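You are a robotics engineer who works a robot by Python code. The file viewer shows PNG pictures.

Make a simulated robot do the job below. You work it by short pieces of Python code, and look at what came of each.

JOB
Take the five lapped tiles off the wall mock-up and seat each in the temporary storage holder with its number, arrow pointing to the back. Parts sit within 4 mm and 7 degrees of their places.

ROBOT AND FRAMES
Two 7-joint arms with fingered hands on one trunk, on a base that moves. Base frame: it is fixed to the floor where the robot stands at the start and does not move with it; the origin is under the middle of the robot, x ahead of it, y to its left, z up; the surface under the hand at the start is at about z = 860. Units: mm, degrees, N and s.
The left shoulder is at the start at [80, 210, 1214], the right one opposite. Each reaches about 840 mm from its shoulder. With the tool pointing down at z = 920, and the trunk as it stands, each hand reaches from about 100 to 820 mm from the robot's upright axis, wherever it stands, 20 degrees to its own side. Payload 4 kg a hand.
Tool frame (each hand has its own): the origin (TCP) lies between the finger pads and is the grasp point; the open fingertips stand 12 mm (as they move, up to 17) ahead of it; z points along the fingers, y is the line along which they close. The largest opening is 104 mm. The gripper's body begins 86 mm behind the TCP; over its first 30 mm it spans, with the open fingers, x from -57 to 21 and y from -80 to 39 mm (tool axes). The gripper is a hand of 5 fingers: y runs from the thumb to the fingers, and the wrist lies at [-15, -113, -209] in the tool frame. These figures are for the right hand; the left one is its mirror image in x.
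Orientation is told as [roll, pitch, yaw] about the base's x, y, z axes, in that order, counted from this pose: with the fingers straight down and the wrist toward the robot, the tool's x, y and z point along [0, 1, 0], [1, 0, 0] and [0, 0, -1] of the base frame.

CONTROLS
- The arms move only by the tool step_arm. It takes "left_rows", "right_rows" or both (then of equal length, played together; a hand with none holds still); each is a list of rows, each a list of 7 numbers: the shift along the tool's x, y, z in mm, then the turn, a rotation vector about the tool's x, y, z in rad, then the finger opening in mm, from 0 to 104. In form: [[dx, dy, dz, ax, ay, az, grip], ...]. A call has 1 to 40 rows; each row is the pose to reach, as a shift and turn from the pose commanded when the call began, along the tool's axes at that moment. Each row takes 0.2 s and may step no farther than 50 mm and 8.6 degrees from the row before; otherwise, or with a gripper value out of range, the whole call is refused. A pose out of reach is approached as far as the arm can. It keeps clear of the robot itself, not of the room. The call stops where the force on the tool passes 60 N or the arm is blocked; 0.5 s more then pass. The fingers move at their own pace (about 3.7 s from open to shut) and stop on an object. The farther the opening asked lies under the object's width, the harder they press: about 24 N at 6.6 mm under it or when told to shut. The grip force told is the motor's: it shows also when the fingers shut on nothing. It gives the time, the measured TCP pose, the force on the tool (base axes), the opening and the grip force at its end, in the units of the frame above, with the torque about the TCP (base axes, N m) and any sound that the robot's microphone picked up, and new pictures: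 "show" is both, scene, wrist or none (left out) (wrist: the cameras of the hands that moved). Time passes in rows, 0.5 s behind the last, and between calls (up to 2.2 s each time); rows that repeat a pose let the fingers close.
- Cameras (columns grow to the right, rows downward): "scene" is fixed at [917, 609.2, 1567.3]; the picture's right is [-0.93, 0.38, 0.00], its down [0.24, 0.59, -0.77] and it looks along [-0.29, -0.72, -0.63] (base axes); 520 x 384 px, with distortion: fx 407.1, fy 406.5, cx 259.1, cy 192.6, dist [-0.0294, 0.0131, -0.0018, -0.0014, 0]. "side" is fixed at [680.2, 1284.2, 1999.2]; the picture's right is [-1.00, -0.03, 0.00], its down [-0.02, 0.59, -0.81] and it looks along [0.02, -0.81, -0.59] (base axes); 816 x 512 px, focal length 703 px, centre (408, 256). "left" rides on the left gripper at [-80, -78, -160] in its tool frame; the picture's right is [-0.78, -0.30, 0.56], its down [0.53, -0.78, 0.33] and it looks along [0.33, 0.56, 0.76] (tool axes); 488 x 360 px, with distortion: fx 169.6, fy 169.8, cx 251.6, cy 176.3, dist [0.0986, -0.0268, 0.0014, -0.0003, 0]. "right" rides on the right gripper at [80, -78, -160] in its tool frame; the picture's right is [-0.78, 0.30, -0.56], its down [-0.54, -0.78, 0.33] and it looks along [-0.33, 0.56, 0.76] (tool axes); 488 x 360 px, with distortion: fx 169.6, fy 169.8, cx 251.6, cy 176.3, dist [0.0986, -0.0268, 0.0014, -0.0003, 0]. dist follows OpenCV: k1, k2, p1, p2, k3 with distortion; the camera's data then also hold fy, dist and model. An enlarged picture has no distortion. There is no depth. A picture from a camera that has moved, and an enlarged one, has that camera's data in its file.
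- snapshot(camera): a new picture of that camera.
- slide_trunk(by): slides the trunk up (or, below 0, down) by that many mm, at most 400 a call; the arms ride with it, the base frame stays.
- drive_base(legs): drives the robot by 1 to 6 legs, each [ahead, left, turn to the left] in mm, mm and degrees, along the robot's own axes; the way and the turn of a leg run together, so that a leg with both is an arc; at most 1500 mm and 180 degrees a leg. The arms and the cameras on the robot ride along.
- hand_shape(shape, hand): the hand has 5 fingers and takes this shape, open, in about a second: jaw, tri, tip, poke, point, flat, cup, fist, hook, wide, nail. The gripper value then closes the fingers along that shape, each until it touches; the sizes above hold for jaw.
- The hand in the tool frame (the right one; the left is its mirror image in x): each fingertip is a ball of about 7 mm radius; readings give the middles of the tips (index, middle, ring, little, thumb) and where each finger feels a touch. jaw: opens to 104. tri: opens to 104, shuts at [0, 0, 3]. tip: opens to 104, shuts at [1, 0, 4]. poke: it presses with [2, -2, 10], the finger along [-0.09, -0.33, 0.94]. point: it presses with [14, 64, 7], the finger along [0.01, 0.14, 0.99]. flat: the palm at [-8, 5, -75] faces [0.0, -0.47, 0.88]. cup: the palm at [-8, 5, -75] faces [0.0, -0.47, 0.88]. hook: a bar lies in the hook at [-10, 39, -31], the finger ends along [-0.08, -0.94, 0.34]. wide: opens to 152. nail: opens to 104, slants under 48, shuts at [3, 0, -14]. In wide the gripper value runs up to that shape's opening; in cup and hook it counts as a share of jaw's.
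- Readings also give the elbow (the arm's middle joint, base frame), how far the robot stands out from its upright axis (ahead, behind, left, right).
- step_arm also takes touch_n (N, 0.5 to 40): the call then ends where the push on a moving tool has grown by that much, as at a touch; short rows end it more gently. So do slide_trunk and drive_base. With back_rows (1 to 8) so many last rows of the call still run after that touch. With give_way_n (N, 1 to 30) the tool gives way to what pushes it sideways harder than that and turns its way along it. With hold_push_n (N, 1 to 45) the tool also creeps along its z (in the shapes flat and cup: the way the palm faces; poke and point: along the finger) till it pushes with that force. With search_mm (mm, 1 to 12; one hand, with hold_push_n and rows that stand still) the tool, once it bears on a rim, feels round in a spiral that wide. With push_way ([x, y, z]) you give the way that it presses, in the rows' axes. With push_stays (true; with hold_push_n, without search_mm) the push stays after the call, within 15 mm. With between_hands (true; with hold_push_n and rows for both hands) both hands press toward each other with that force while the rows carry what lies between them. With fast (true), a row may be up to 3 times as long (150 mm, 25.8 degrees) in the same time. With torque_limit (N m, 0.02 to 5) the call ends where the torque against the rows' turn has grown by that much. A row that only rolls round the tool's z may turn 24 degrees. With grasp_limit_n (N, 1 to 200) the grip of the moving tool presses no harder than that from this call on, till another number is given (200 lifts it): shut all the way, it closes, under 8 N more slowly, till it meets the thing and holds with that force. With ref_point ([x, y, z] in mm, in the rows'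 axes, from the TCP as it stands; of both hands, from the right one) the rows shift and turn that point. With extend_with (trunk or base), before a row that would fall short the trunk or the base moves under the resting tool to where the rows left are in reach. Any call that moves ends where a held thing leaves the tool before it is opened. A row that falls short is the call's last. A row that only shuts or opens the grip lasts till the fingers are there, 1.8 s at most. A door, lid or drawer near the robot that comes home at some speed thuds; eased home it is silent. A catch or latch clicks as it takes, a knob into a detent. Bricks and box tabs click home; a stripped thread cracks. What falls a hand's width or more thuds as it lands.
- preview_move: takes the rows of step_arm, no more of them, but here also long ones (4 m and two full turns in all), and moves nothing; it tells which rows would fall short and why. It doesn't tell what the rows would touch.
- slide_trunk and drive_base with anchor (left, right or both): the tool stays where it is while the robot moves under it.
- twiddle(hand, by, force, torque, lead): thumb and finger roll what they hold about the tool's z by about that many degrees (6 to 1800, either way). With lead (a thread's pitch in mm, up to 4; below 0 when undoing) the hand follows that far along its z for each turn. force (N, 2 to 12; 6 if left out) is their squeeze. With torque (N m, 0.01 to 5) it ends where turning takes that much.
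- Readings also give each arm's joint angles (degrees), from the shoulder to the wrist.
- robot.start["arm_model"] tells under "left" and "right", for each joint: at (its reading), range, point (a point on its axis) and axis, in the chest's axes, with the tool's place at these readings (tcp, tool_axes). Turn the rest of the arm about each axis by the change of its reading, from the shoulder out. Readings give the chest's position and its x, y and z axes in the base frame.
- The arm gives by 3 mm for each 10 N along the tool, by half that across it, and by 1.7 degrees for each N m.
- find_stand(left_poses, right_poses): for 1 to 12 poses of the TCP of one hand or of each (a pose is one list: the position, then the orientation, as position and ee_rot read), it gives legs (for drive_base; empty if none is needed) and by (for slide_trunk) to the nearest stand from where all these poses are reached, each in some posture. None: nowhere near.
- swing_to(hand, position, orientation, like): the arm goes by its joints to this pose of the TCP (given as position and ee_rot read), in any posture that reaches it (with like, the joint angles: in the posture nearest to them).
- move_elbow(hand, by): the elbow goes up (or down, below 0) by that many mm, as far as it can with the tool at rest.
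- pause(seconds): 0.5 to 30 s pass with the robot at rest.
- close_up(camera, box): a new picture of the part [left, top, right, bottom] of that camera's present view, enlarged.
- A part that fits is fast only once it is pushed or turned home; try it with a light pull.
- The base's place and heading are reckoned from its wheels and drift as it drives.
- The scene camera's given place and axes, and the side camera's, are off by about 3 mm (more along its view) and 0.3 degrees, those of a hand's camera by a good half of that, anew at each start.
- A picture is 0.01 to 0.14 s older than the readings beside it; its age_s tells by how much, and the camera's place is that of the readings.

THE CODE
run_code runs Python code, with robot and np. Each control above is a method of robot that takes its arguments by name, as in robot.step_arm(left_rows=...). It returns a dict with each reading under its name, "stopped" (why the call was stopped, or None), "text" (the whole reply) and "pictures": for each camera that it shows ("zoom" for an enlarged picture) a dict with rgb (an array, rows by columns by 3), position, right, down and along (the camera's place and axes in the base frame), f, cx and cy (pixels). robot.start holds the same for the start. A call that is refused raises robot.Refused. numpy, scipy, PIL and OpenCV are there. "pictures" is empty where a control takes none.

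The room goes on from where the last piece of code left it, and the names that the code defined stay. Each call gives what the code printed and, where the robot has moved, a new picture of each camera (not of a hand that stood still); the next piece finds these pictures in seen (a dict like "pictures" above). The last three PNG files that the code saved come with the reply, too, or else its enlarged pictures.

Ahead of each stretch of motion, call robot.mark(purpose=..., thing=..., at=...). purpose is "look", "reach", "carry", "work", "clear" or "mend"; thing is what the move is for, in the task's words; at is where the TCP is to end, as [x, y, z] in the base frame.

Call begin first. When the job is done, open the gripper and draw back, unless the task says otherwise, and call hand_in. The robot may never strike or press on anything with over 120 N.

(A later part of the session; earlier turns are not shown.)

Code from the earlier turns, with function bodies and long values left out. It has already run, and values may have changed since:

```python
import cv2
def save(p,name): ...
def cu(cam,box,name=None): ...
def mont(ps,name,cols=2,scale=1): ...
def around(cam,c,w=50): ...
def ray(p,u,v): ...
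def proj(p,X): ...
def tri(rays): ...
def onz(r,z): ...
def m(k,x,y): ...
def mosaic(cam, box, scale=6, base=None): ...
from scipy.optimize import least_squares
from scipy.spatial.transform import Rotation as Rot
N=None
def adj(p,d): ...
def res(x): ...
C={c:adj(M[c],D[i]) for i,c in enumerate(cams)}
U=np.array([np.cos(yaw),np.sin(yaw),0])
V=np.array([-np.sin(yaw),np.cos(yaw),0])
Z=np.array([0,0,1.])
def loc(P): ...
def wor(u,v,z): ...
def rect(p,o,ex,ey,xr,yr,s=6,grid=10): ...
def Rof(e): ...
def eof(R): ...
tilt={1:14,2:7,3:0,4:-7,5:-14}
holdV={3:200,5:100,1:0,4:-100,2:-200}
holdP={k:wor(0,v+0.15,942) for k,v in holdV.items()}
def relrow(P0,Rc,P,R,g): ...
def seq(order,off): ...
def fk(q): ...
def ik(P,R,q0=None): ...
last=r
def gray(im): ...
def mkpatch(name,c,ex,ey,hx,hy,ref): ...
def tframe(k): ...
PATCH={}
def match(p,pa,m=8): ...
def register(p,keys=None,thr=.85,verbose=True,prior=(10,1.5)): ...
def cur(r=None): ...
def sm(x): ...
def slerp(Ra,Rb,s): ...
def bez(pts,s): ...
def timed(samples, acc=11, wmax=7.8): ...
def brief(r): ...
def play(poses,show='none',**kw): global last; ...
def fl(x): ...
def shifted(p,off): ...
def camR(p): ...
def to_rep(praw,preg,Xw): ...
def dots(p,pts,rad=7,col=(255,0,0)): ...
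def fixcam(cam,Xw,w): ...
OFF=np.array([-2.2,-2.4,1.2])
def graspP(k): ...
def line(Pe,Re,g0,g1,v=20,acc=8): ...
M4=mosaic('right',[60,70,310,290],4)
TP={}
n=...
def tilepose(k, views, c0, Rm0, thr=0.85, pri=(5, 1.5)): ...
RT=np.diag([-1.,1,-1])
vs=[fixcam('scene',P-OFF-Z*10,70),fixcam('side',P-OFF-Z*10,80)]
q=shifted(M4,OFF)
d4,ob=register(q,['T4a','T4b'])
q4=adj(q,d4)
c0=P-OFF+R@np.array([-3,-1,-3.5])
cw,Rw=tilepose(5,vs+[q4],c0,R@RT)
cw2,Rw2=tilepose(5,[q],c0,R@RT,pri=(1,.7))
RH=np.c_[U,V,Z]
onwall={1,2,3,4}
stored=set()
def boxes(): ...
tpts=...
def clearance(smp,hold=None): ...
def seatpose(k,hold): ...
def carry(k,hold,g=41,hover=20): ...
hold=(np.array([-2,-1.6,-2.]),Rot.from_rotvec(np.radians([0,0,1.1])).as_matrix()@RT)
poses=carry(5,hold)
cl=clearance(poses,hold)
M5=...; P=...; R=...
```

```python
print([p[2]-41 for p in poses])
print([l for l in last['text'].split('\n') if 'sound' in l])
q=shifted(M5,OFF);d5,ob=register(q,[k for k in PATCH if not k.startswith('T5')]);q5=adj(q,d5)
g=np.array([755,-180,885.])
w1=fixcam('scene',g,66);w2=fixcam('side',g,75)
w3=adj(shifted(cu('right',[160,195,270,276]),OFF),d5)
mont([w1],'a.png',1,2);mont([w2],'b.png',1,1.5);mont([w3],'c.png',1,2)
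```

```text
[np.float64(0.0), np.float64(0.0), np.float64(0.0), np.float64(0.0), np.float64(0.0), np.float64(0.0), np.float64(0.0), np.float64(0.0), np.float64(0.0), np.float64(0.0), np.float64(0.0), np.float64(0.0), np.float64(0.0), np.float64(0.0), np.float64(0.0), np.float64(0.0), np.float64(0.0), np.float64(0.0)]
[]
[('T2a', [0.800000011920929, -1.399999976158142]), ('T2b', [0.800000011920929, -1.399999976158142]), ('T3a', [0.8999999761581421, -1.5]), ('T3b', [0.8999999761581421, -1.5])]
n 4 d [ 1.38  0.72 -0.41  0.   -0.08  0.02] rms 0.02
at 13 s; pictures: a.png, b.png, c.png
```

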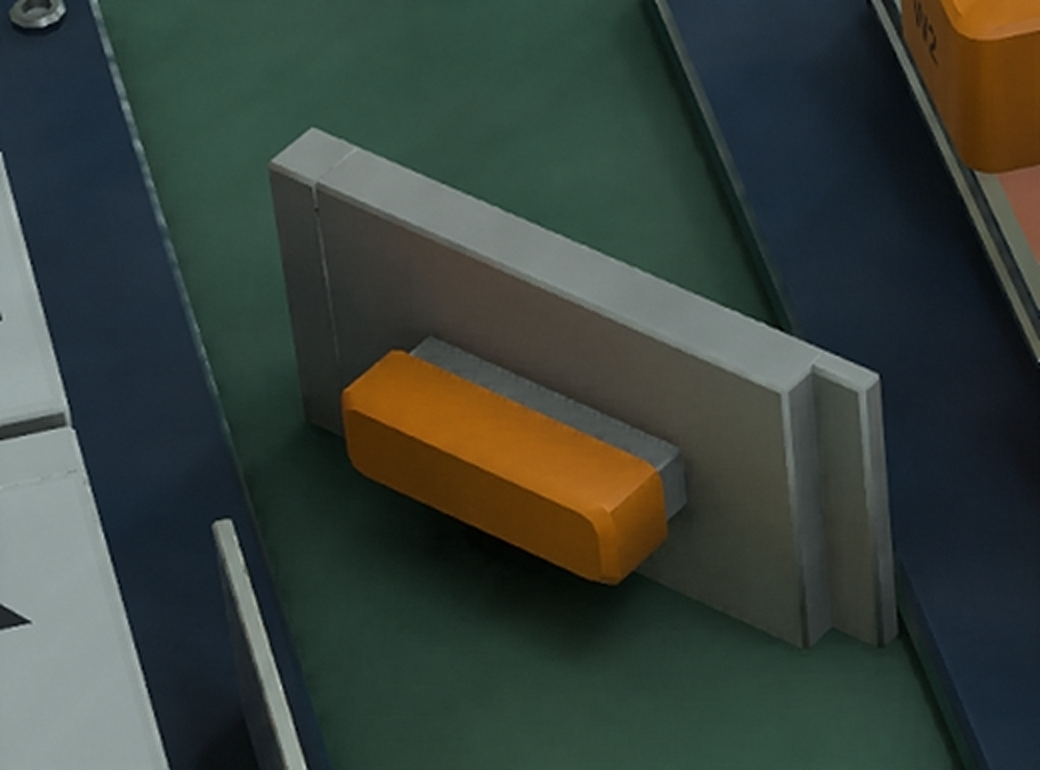

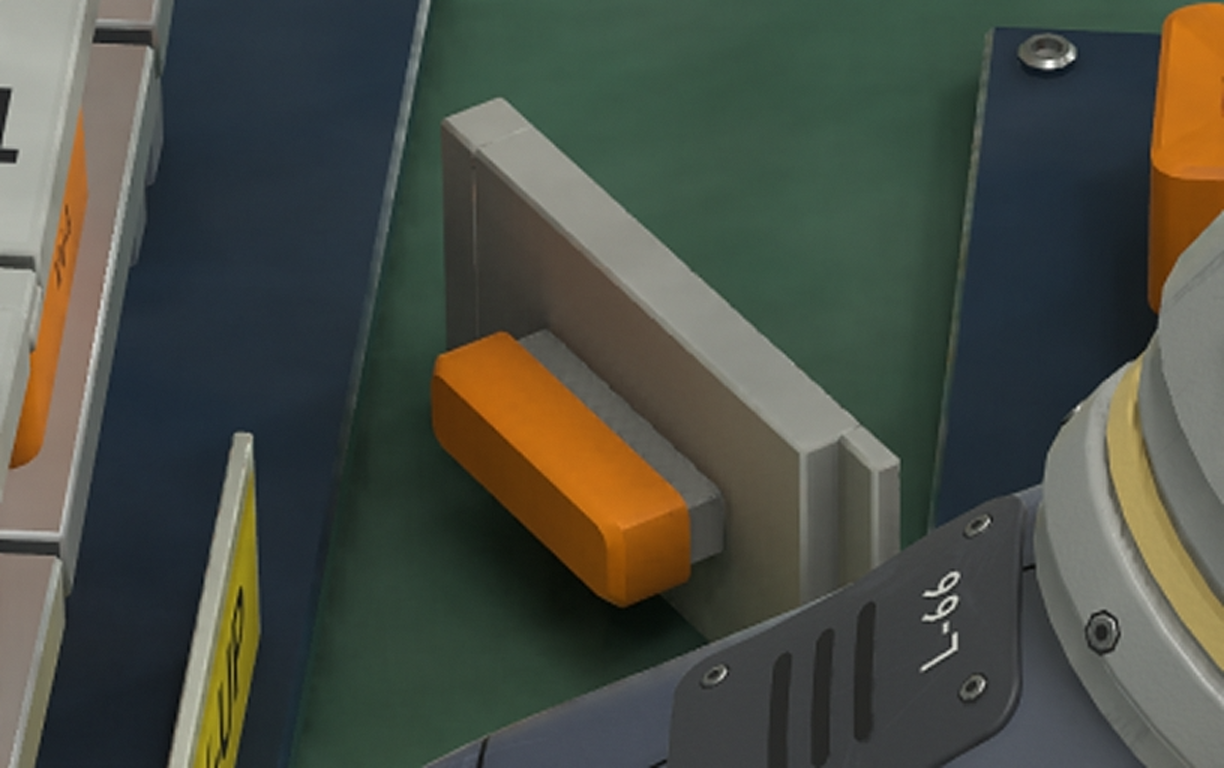

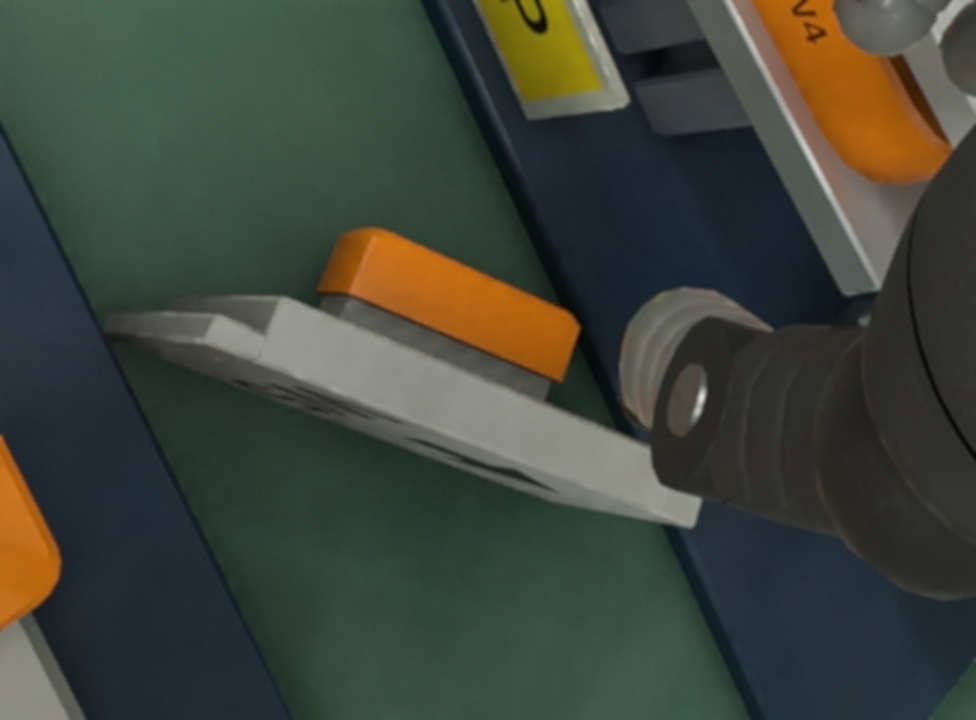

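```python
def px(uv,s): return ((uv[0]+.5)/s-.5,(uv[1]+.5)/s-.5)
W=[(w1,2),(w2,1.5),(w3,2)]
pts={'arrow end top face':[(315,127),(501,97),(693,527)],'arrow end underside':[(270,163),(443,121),N],
'core end underside':[(785,393),(803,452),(278,297)],'core end top':[(822,352),(859,426),(263,359)],'lap tip top':[(879,374),(900,461),(206,341)],
'foot near corner':[(610,513),(621,524),(371,229)],'foot far corner':[(345,391),(439,356),(580,325)],
'foot root near':[(655,470),(684,504),(348,292)],'foot root far':[(398,350),(504,332),(561,381)],'sign top':[(222,521),(243,434),(626,106)]}
Q={}
for k,v in pts.items():
    Xq,e=tri([ray(w,*px(uv,s)) for (w,s),uv in zip(W,v) if uv]);Q[k]=Xq;print(k,Xq,loc(Xq),e)
a5=Q['arrow end top face']-Q['lap tip top'];print(np.linalg.norm(a5));a5[2]=0;a5/=np.linalg.norm(a5)
n5=np.cross(a5,Z);print(a5,n5,np.degrees(np.arctan2(a5[1],a5[0])))
c5=(Q['arrow end top face']+Q['lap tip top'])/2;c5[2]-=27.5
for k in Q: print(k,np.c_[a5,Z,n5].T@(Q[k]-c5))
print(c5,loc(c5))
print('bottom',[onz(ray(w1,*px((808,648),2)),z) for z in (859,860,861)])
mont([rect(p,wor(0,0,871),-V,U,(40,340),(-60,300),2.6,20) for p in (q5,C['right'])],'a.png')
```

```text
arrow end top face [ 771.94 -215.76  916.3 ] [ 147.61 -193.08  916.3 ] [0.17, 0.18, 0.34]
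arrow end underside [ 780.89 -209.87  915.56] [ 156.23 -186.72  915.56] [0.12, 0.12]
core end underside [ 720.75 -123.    916.24] [  91.5  -103.22  916.24] [0.26, 0.1, 0.19]
core end top [ 712.61 -130.41  916.18] [  83.77 -111.06  916.18] [0.06, 0.54, 0.56]
lap tip top [ 705.98 -121.81  916.15] [  76.69 -102.83  916.15] [0.2, 0.5, 0.39]
foot near corner [ 749.37 -127.02  898.01] [ 120.29 -105.69  898.01] [0.39, 0.42, 0.1]
foot far corner [ 780.35 -172.11  896.91] [ 153.66 -149.05  896.91] [0.11, 0.49, 0.54]
foot root near [ 739.74 -135.29  896.38] [ 111.12 -114.46  896.38] [0.18, 0.19, 0.05]
foot root far [ 770.11 -178.97  896.86] [ 143.81 -156.45  896.86] [0.36, 0.41, 0.74]
sign top [ 808.43 -134.25  909.78] [ 179.65 -109.73  909.78] [0.12, 0.33, 0.43]
114.78710108667144
[ 0.57 -0.82  0.  ] [-0.82 -0.57  0.  ] -54.93046413748164
arrow end top face [57.39 27.58  0.  ]
arrow end underside [ 57.72  26.84 -10.71]
core end underside [-47.94  27.52 -11.4 ]
core end top [-46.55  27.46  -0.48]
lap tip top [-57.39  27.42  -0.  ]
foot near corner [-28.21   9.29 -32.52]
foot far corner [ 26.5    8.19 -31.96]
foot root near [-26.97   7.65 -19.88]
foot root far [ 26.23   8.13 -19.65]
sign top [ 11.65  21.05 -76.7 ]
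[ 738.96 -168.79  888.72] [ 112.15 -147.96  888.72]
bottom [array([ 719.75, -126.17,  859.  ]), array([ 720.03, -125.13,  860.  ]), array([ 720.3 , -124.09,  861.  ])]
at 13 s; pictures: a.png
```

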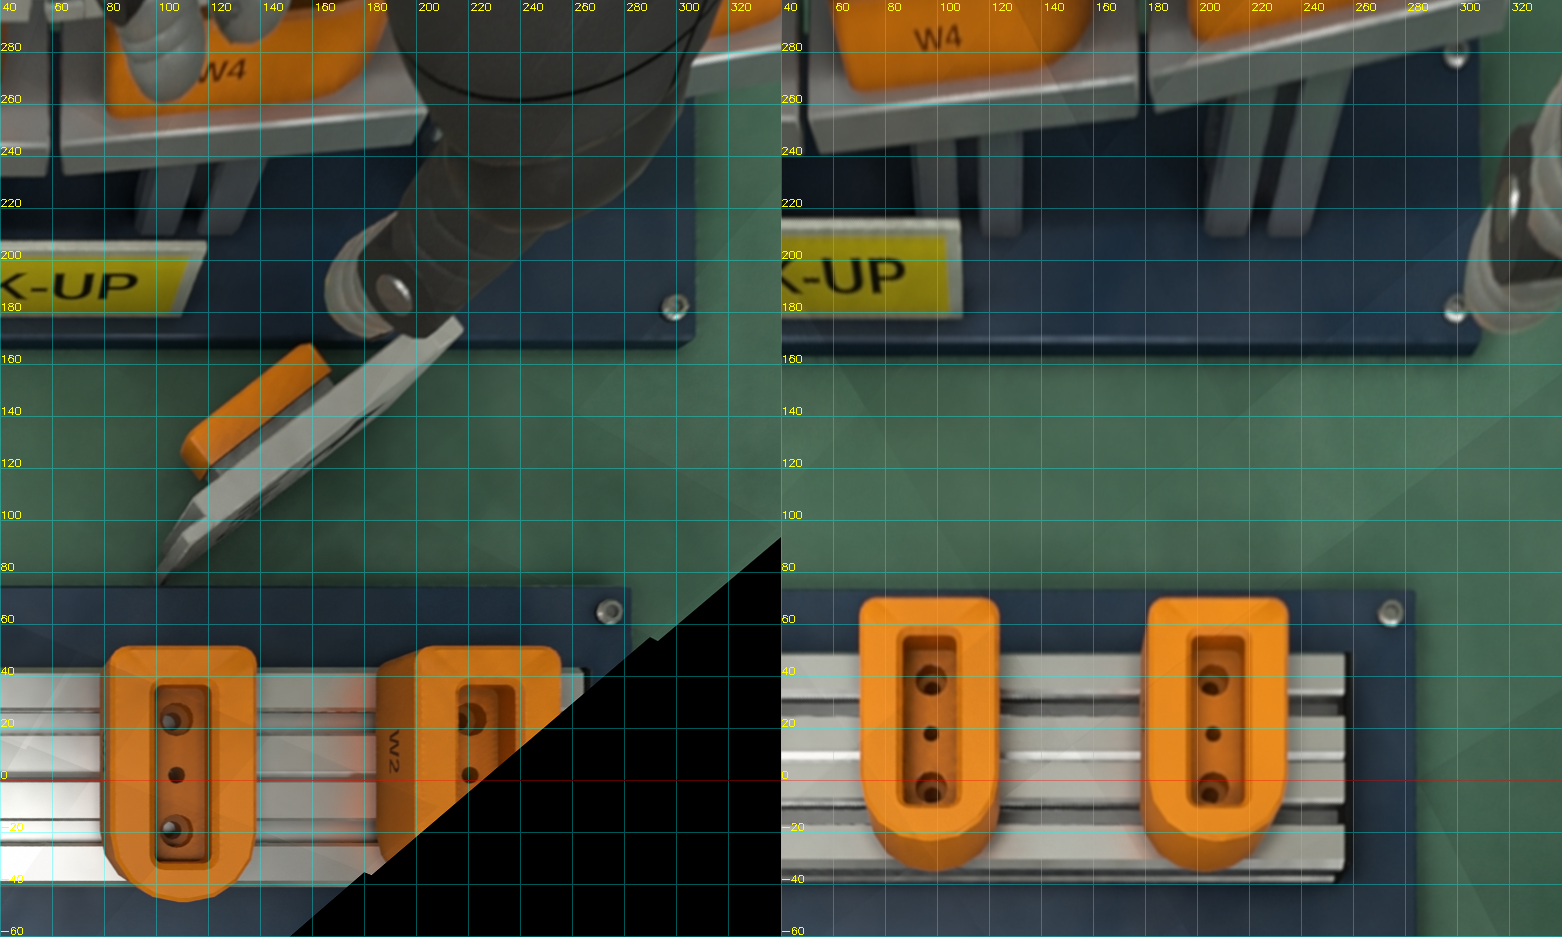

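```python
m5=-n5
Rp=Rof([0,0,np.degrees(np.arctan2(m5[1],m5[0]))])
Pp=c5+6*m5+OFF-2*a5;Pp[2]=916.2-8.5+3.5+OFF[2]
robot.mark(purpose='mend',thing='tile W5',at=fl(Pp))
last=robot.hand_shape(shape='tri',hand='right');brief(last)
P,R=cur();Pe=Pp+Z*32
poses=timed([(bez([P,P+(Pe-P)*.3,Pe+Z*50,Pe],s),slerp(R,Rp,sm(s/.8)),34,18) for s in np.linspace(0,1,60)],acc=6)
print(clearance([(p,r,104) for p,r,g in poses]+[(Pp,Rp,104)]))
print(loc(Pp-OFF+Rp@np.array([-28,60,0])),loc(Pp-OFF+Rp@np.array([-43,57,-19])))
mont([fixcam('scene',P-OFF+Z*10,100),fixcam('side',P-OFF+Z*10,110)],'a.png')
```

```text
t 13.6 stopped None
   right_position: [733.8, -112.6, 1051.1]
   right_ee_rot: [-9.2, 2.6, 29.5]
   right_wrist_force: [0.2, 0.5, -0.5]
   right_torque: [0.02, -0.02, 0.01]
   right_opening: 102.3
   right_gripper_force: 0.1
   right_shape: tri
   right_fingertips: [[8.7, 58.0, 3.1], [-8.7, 58.1, 4.4], [-24.6, -8.0, -49.2], [-36.8, -8.6, -57.9], [-0.6, -60.6, 2.4]]
   right_joint angles: [56.7, 75.5, -63.7, 92.2, 68.0, -81.1, -5.3]
   robot x, y, heading: [179.2, 167.9, -0.1]
   chest position: [185.3, 168.0, 1213.1]
[(61, 'T4'), (54, 'T4'), (42, 'T4'), (29, 'T4'), (20, 'T4'), (17, 'T4'), (17, 'sign'), (3, 'sign'), (-6, 'sign'), (-7, 'sign'), (-7, 'sign')]
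[ 180.11 -127.62  911.2 ] [ 187.02 -141.27  930.2 ]
at 14 s; pictures: scene, right, side, a.png
```

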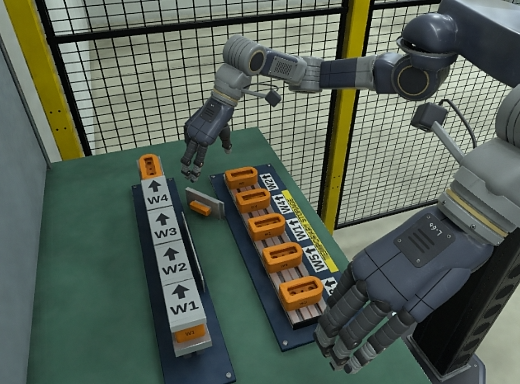

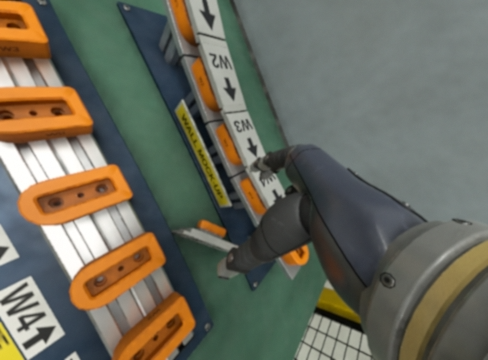

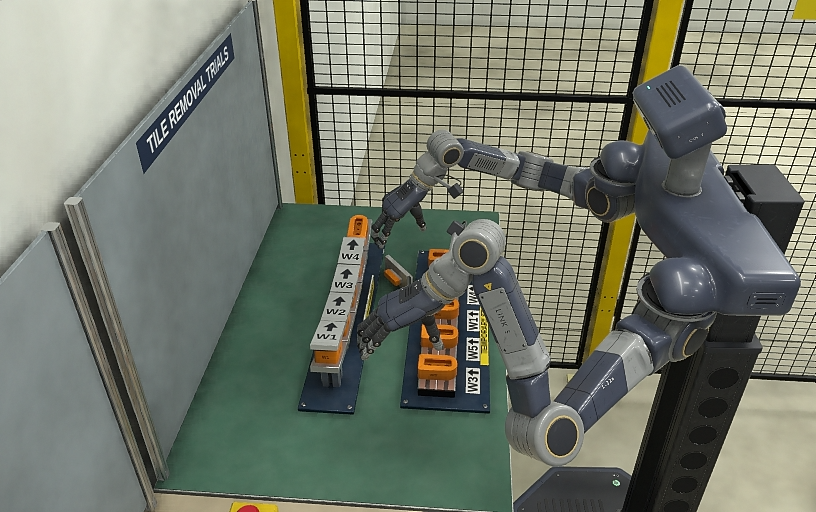

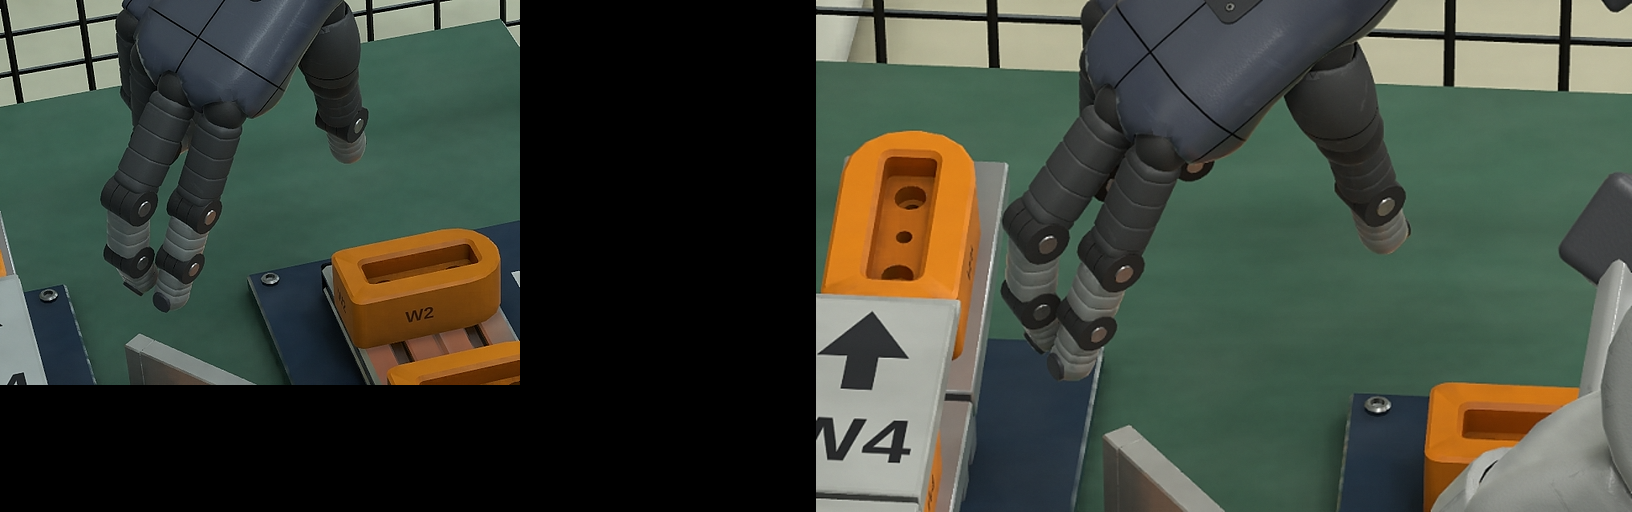

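```python
def clearance(smp,hold=None):
    out=[]
    for P,R,g,*_ in smp:
        h=max(g,54)/2+7
        pts=[(P-OFF+R@np.array(t),8) for t in[(9,h,4),(-9,h,4),(0,-h,3),(-9,h+15,-30)]]
        if hold is not None: pts+=[(P-OFF+R@(hold[0]+hold[1]@t),0) for t in tpts]
        A=np.array([p for p,_ in pts]);rr=np.array([r for _,r in pts])
        out.append(min((round(float((np.linalg.norm(np.maximum(np.abs((A-c)@Rm)-h,0),axis=1)-rr).min())),nm) for nm,c,Rm,h in boxes()))
    return out
play(poses);print(Pe)
P,R=cur()
hz=cu('right',[170,130,320,280]);tips=[P+R@np.array(t) for t in last['right_fingertips']]
def wire(p,c,Rm,im=None,col=(0,255,255)):
    im=p['rgb'].copy() if im is None else im
    for (x0,x1,y,z0,z1) in[(-57.5,57.5,27.5,-12,0),(-28,28,8.5,-33,-19.8)]:
        V8=np.array([[x,yy,z] for x in(x0,x1) for yy in(-y,y) for z in(z0,z1)]);uv=proj(p,c+V8@Rm.T)
        for i in range(8):
            for j in(1,2,4):
                if not i&j: cv2.line(im,tuple((uv[i]*16).astype(int).tolist()),tuple((uv[i|j]*16).astype(int).tolist()),col,1,cv2.LINE_AA,4)
    return im
R5=np.c_[a5,Z,n5];v=fixcam('scene',P-OFF-Z*20,70)
mont([wire(hz,c5+OFF,R5,dots(hz,tips)),wire(v,c5,R5,dots(v,[t-OFF for t in tips]))],'a.png',2,1.6)
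```

```text
10 rows
t 16.0 stopped None
   right_position: [739.6, -167.0, 944.8]
   right_ee_rot: [-0.1, 0.0, 35.0]
   right_wrist_force: [0.6, -0.3, 0.5]
   right_torque: [0.04, -0.01, 0.01]
   right_opening: 32.8
   right_gripper_force: 0.1
   right_shape: tri
   right_fingertips: [[8.2, 24.1, 3.6], [-9.1, 24.1, 4.0], [-25.3, -6.7, -55.3], [-35.6, -7.6, -62.0], [-0.4, -24.5, 3.0]]
   right_joint angles: [62.2, 62.2, -65.2, 77.3, 74.9, -72.8, -31.2]
   right joints allow a turn about the tool's z of: [200.0, -90.0]
   robot x, y, heading: [179.2, 167.9, -0.1]
   chest position: [183.8, 168.3, 1213.0]
[ 740.52 -166.1   944.4 ]
at 16 s; pictures: scene, right, side, a.png
```

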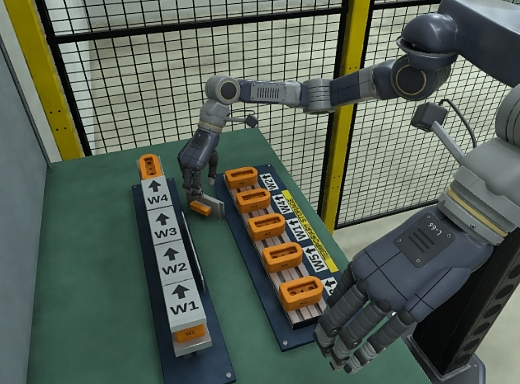

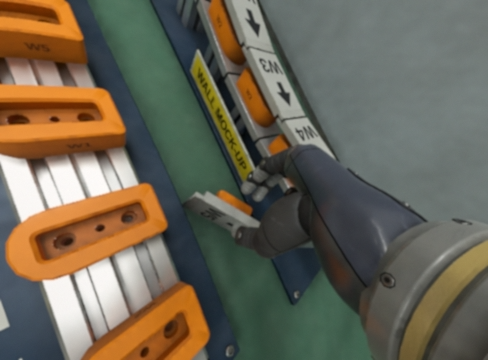

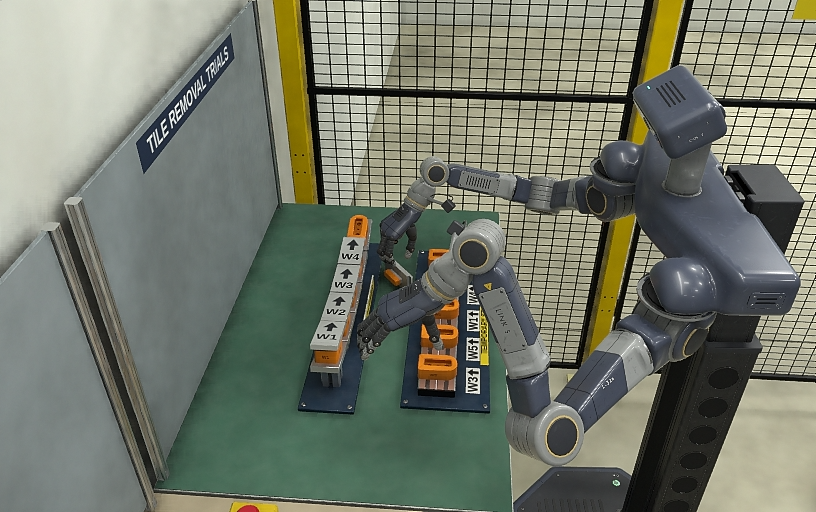

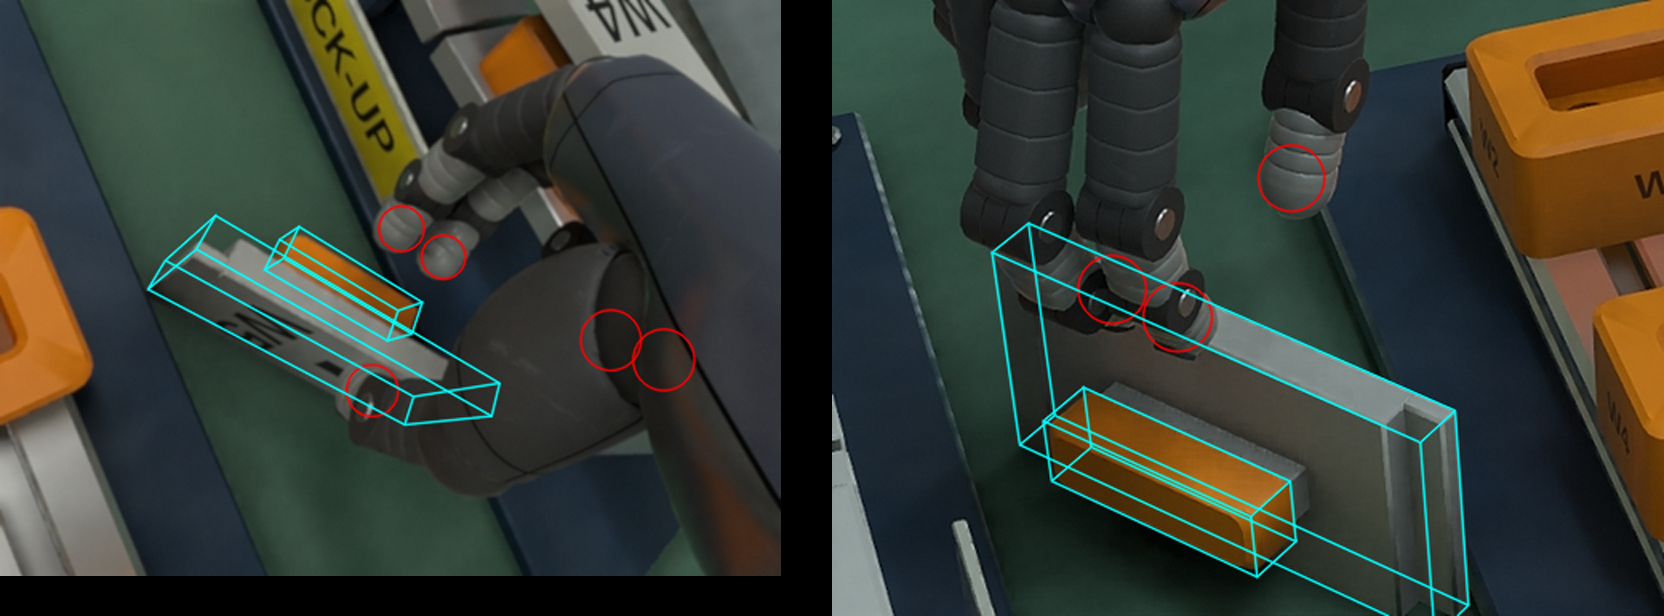

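```python
OFF=np.array([-1.5,-2.4,1.2])
Pp=Pp+np.array([1.0,0,0])
play(line(Pp,Rp,28,28,v=14,acc=6)+[(Pp,Rp,0)],grasp_limit_n=10)
def look(name='a.png',w=70,dz=20,wires=None):
    P,R=cur();hz=cu('right',[160,130,310,280]);v=fixcam('scene',P-OFF-Z*dz,w)
    ims=[hz['rgb'],v['rgb']]
    if wires: ims=[wire(hz,wires[0]+OFF,wires[1]),wire(v,*wires)]
    mont(ims,name,2,1.6);return hz,v
hzp,vp=look(wires=(c5,R5))
```

```text
6 rows
t 18.9 stopped None
   right_position: [740.7, -164.0, 911.7]
   right_ee_rot: [-0.2, 0.0, 35.0]
   right_wrist_force: [0.7, -0.6, 0.1]
   right_torque: [-0.01, 0.06, -0.04]
   right_opening: 6.4
   right_gripper_force: 9.6
   right_shape: tri
   right_fingertips: [[9.1, 8.0, 2.5], [-8.2, 7.8, 3.7], [-24.7, -7.7, -60.0], [-34.5, -8.0, -65.3], [-0.6, -13.4, 2.6]]
   right_touch: [[8.9, 2.8, 4.1], [-8.4, 3.2, 3.8], -, -, [0.8, -8.7, 2.8]]
   right_joint angles: [62.0, 58.7, -66.4, 75.4, 72.8, -69.9, -33.7]
   right joints allow a turn about the tool's z of: [200.0, -90.0]
   robot x, y, heading: [179.2, 167.9, -0.1]
   chest position: [183.9, 168.4, 1213.0]
at 19 s; pictures: scene, right, side, a.png
```

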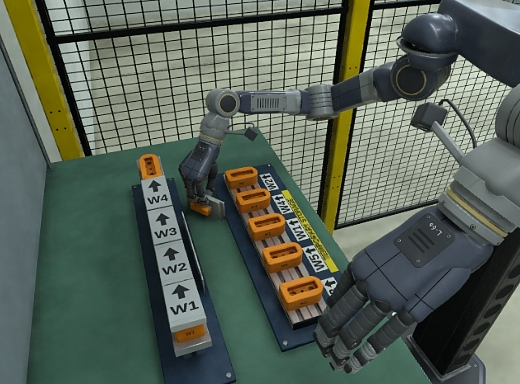

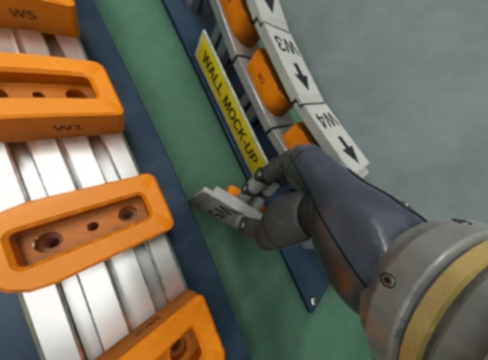

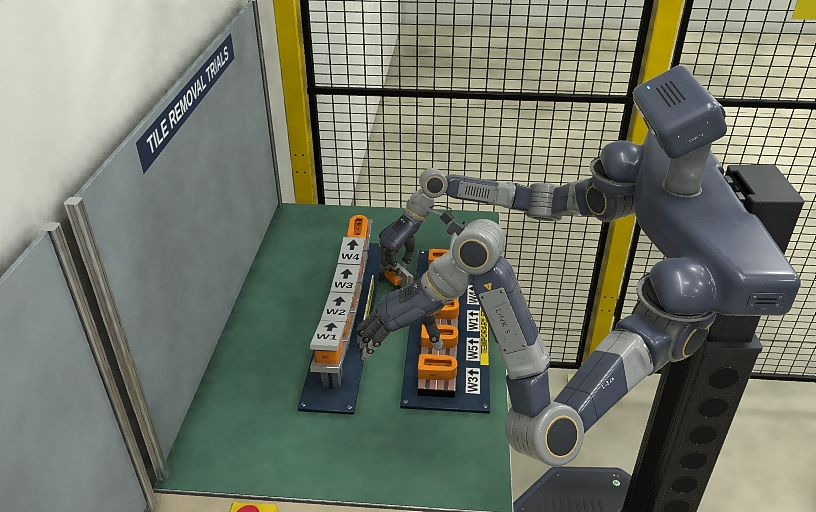

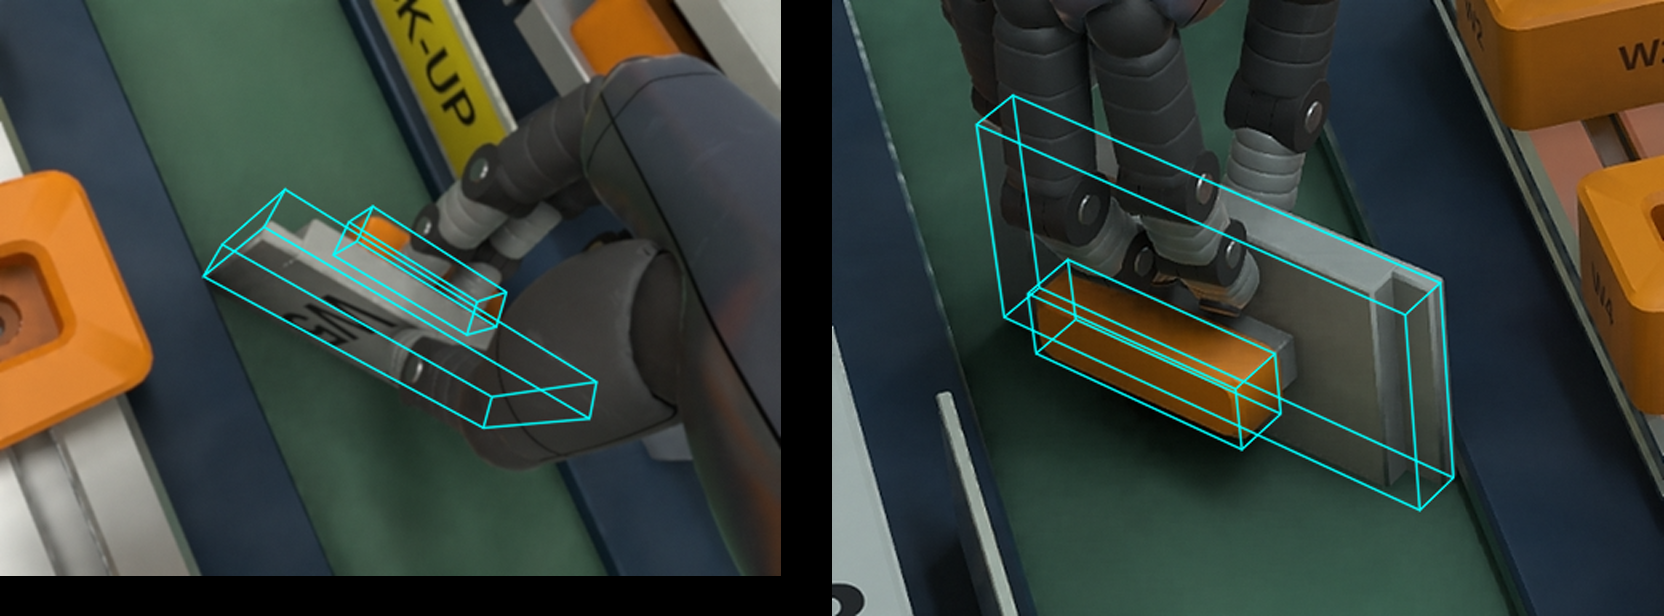

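```python
P,R=cur();zset=P[2]
Rd=Rof([0,0,2]);Pd=wor(35,-372,0)+OFF;Pd[2]=zset
pts=[P,P+Z*45,wor(125,-260,zset+20),wor(125,-372,zset+20),Pd+Z*35,Pd+Z*5]
poses=timed([(bez(pts,s),slerp(R,Rd,sm((s-.05)/.6)),0,24) for s in np.linspace(0,1,120)],acc=5)
print(np.array([loc(p[0]) for p in poses]).round(0).tolist())
pv=robot.preview_move(right_rows=[relrow(P,R,*p) for p in poses+[(Pd,Rd,0),(Pd+Rd[:,1]*95-Z*5,Rd,30),(Pd+Rd[:,1]*45-Z*25,Rd,30)]]);print(pv['text'])
if pv['text'].startswith('every row'):
    robot.mark(purpose='mend',thing='tile W5',at=fl(Pd))
    play(poses);hz,v=look()
```

```text
[[114.0, -143.0, 914.0], [114.0, -145.0, 921.0], [115.0, -154.0, 928.0], [116.0, -169.0, 934.0], [116.0, -189.0, 936.0], [116.0, -209.0, 938.0], [116.0, -228.0, 938.0], [114.0, -248.0, 938.0], [112.0, -268.0, 937.0], [107.0, -289.0, 937.0], [100.0, -311.0, 937.0], [91.0, -332.0, 936.0], [77.0, -351.0, 935.0], [61.0, -364.0, 934.0], [47.0, -371.0, 930.0], [37.0, -374.0, 925.0], [34.0, -374.0, 919.0], [34.0, -374.0, 917.0]]
every row is in reach
right fingertips at the last pose, as now bent (base frame): [[703.0, -381.0, 882.0], [704.0, -398.0, 882.0], [690.0, -416.0, 946.0], [689.0, -427.0, 952.0], [682.0, -391.0, 883.0]]
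18 rows
t 23.5 stopped None
   right_position: [650.6, -391.7, 915.8]
   right_ee_rot: [0.2, 0.1, 2.4]
   right_wrist_force: [-0.2, 0.1, -1.5]
   right_torque: [-0.03, 0.03, 0.03]
   right_opening: 5.4
   right_gripper_force: 10.2
   right_shape: tri
   right_fingertips: [[9.9, 7.7, 4.9], [-8.2, 7.8, 3.7], [-25.0, -4.4, -66.2], [-37.2, -6.0, -70.2], [1.3, -14.5, 2.8]]
   right_touch: [[8.9, 2.8, 3.4], [-9.3, 3.1, 4.3], -, -, [0.6, -9.1, 2.8]]
   right_joint angles: [84.7, 59.7, -62.4, 69.9, 69.7, -69.4, -30.5]
   right joints allow a turn about the tool's z of: [170.0, -70.0]
   robot x, y, heading: [179.2, 167.9, -0.1]
   chest position: [184.7, 169.0, 1213.1]
at 24 s; pictures: scene, right, side, a.png
```

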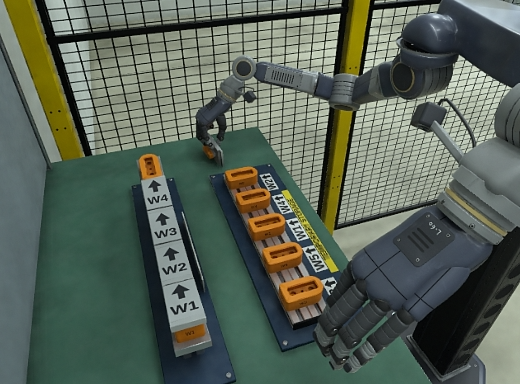

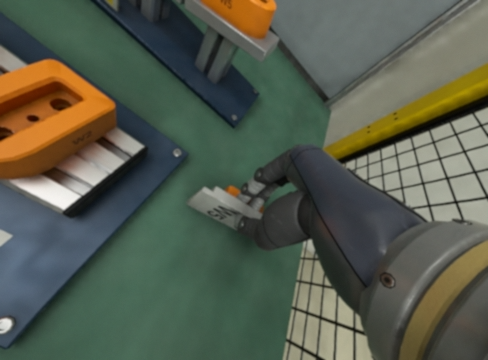

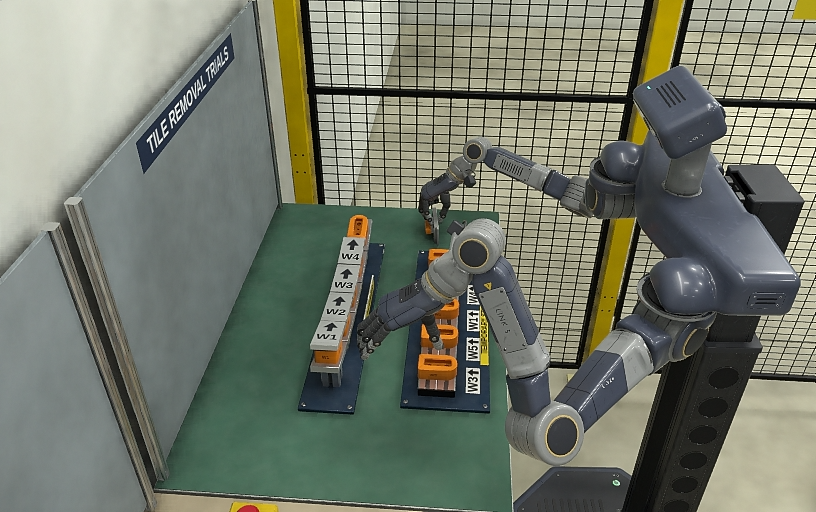

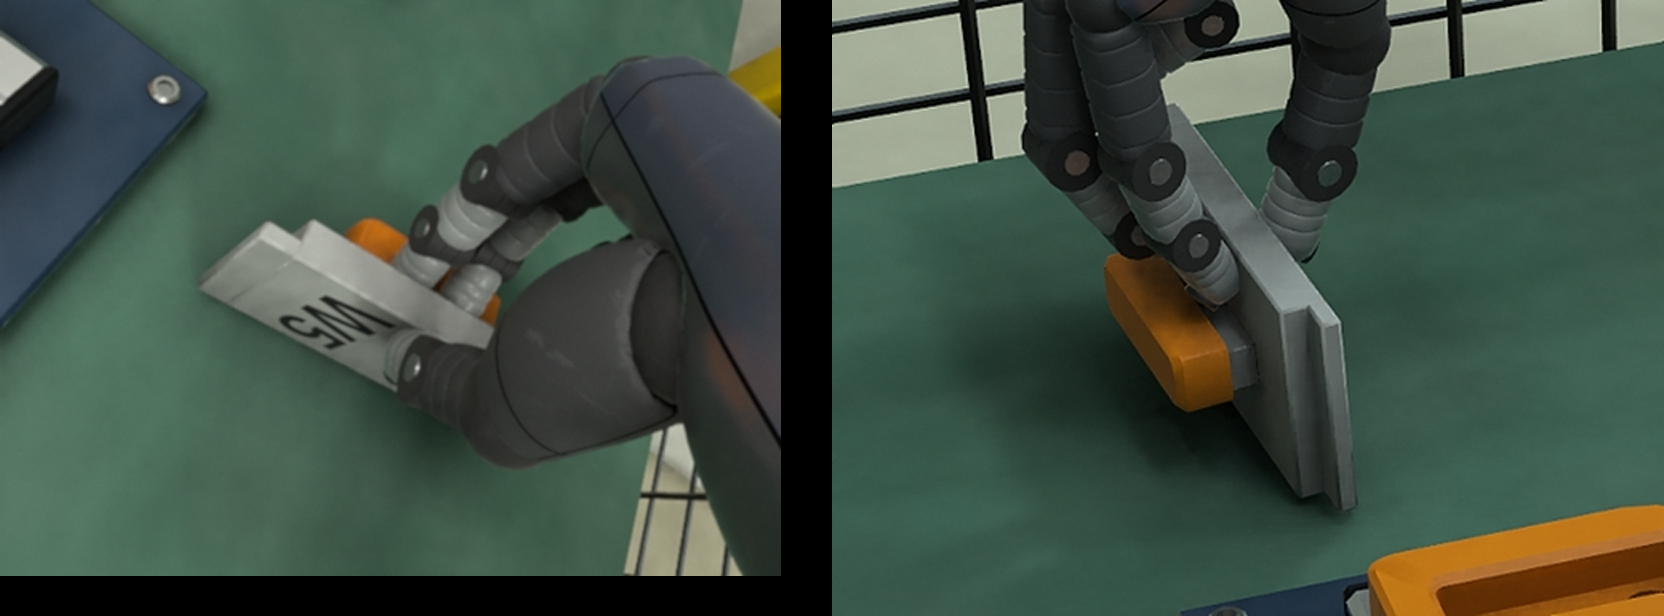

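```python
P,R=cur()
play([(P-Z*d,R,0) for d in (1.5,3,4.2,5.2,6)],touch_n=3)
hz,v=look()
```

```text
5 rows
t 25.3 stopped stopped in row 5 (right hand): the force on the tool changed by as much as was asked; the commanded pose now lies on the row's line, as far along as the tool got
   right_position: [650.6, -391.6, 911.5]
   right_ee_rot: [0.3, 0.1, 2.6]
   right_wrist_force: [0.2, 0.5, -0.3]
   right_torque: [-0.03, 0.0, 0.01]
   right_opening: 5.4
   right_gripper_force: 9.8
   right_shape: tri
   right_fingertips: [[9.5, 7.0, 4.3], [-8.2, 7.8, 3.7], [-25.0, -4.4, -66.2], [-37.2, -6.0, -70.2], [1.3, -14.5, 2.8]]
   right_touch: [[8.8, 2.4, 4.0], [-8.9, 2.8, 3.8], -, -, [0.8, -9.3, 2.1]]
   right_joint angles: [84.4, 59.4, -62.4, 69.6, 69.4, -69.1, -30.6]
   right joints allow a turn about the tool's z of: [170.0, -70.0]
   robot x, y, heading: [179.2, 167.9, -0.1]
   chest position: [184.5, 169.3, 1213.1]
   stopped in row 5 (right hand): the force on the tool changed by as much as was asked; the commanded pose now lies on the row's line, as far along as the tool got
at 25 s; pictures: scene, right, side, a.png
```

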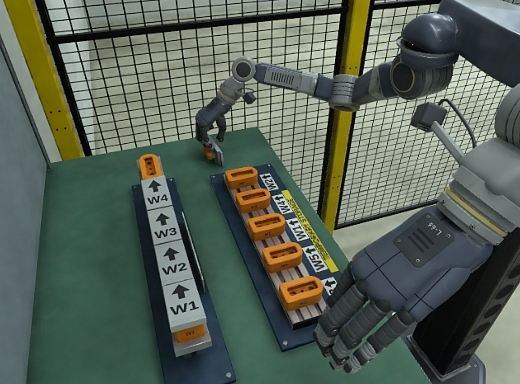

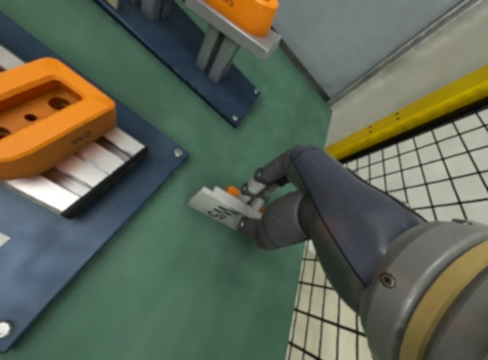

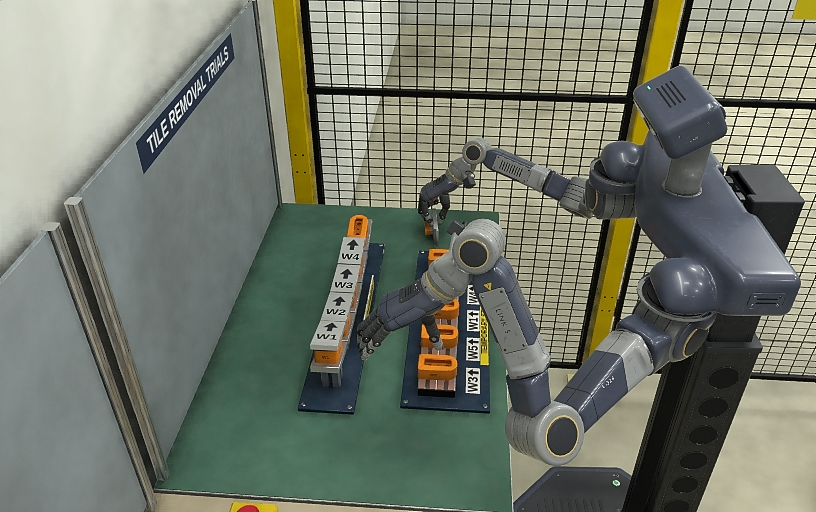

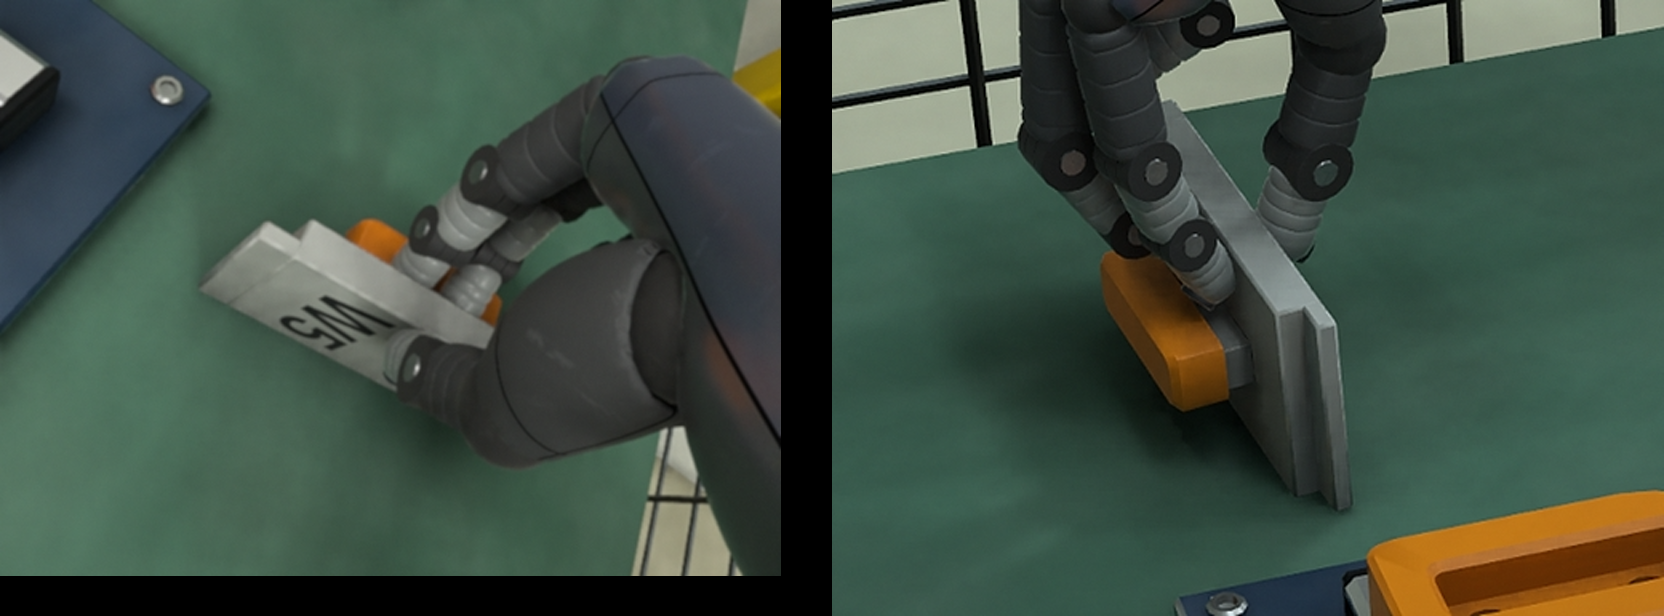

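```python
P,R=cur();Pset=P.copy();mdir=R[:,1].copy();mdir[2]=0;mdir/=np.linalg.norm(mdir);Rd=Rof([0,0,2.5])
robot.mark(purpose='mend',thing='tile W5',at=fl(P+mdir*74))
play([(P+mdir*d+Z*min(d/10,1)*0.5,Rd,30) for d in (0.5,2,4,7,10,13,16,19,22,25,28,30)])
hz,v=look(w=60)
vs2=fixcam('side',cur()[0]-OFF-Z*25,70);mont([vs2],'b.png',1,1.3)
```

```text
12 rows
t 27.9 stopped None
   right_position: [680.4, -390.6, 911.5]
   right_ee_rot: [0.1, -0.1, 2.1]
   right_wrist_force: [-0.1, 0.0, 0.1]
   right_torque: [0.01, -0.03, -0.02]
   right_opening: 28.2
   right_gripper_force: 0.0
   right_shape: tri
   right_fingertips: [[9.1, 22.0, 3.5], [-8.9, 21.8, 3.9], [-26.0, -7.0, -55.5], [-36.8, -7.9, -61.9], [0.2, -23.0, 2.8]]
   right_joint angles: [79.0, 60.9, -61.2, 64.5, 68.8, -66.9, -29.8]
   right joints allow a turn about the tool's z of: [150.0, -60.0]
   robot x, y, heading: [179.2, 167.9, -0.1]
   chest position: [184.9, 169.1, 1213.1]
at 28 s; pictures: scene, right, side, a.png, b.png
```

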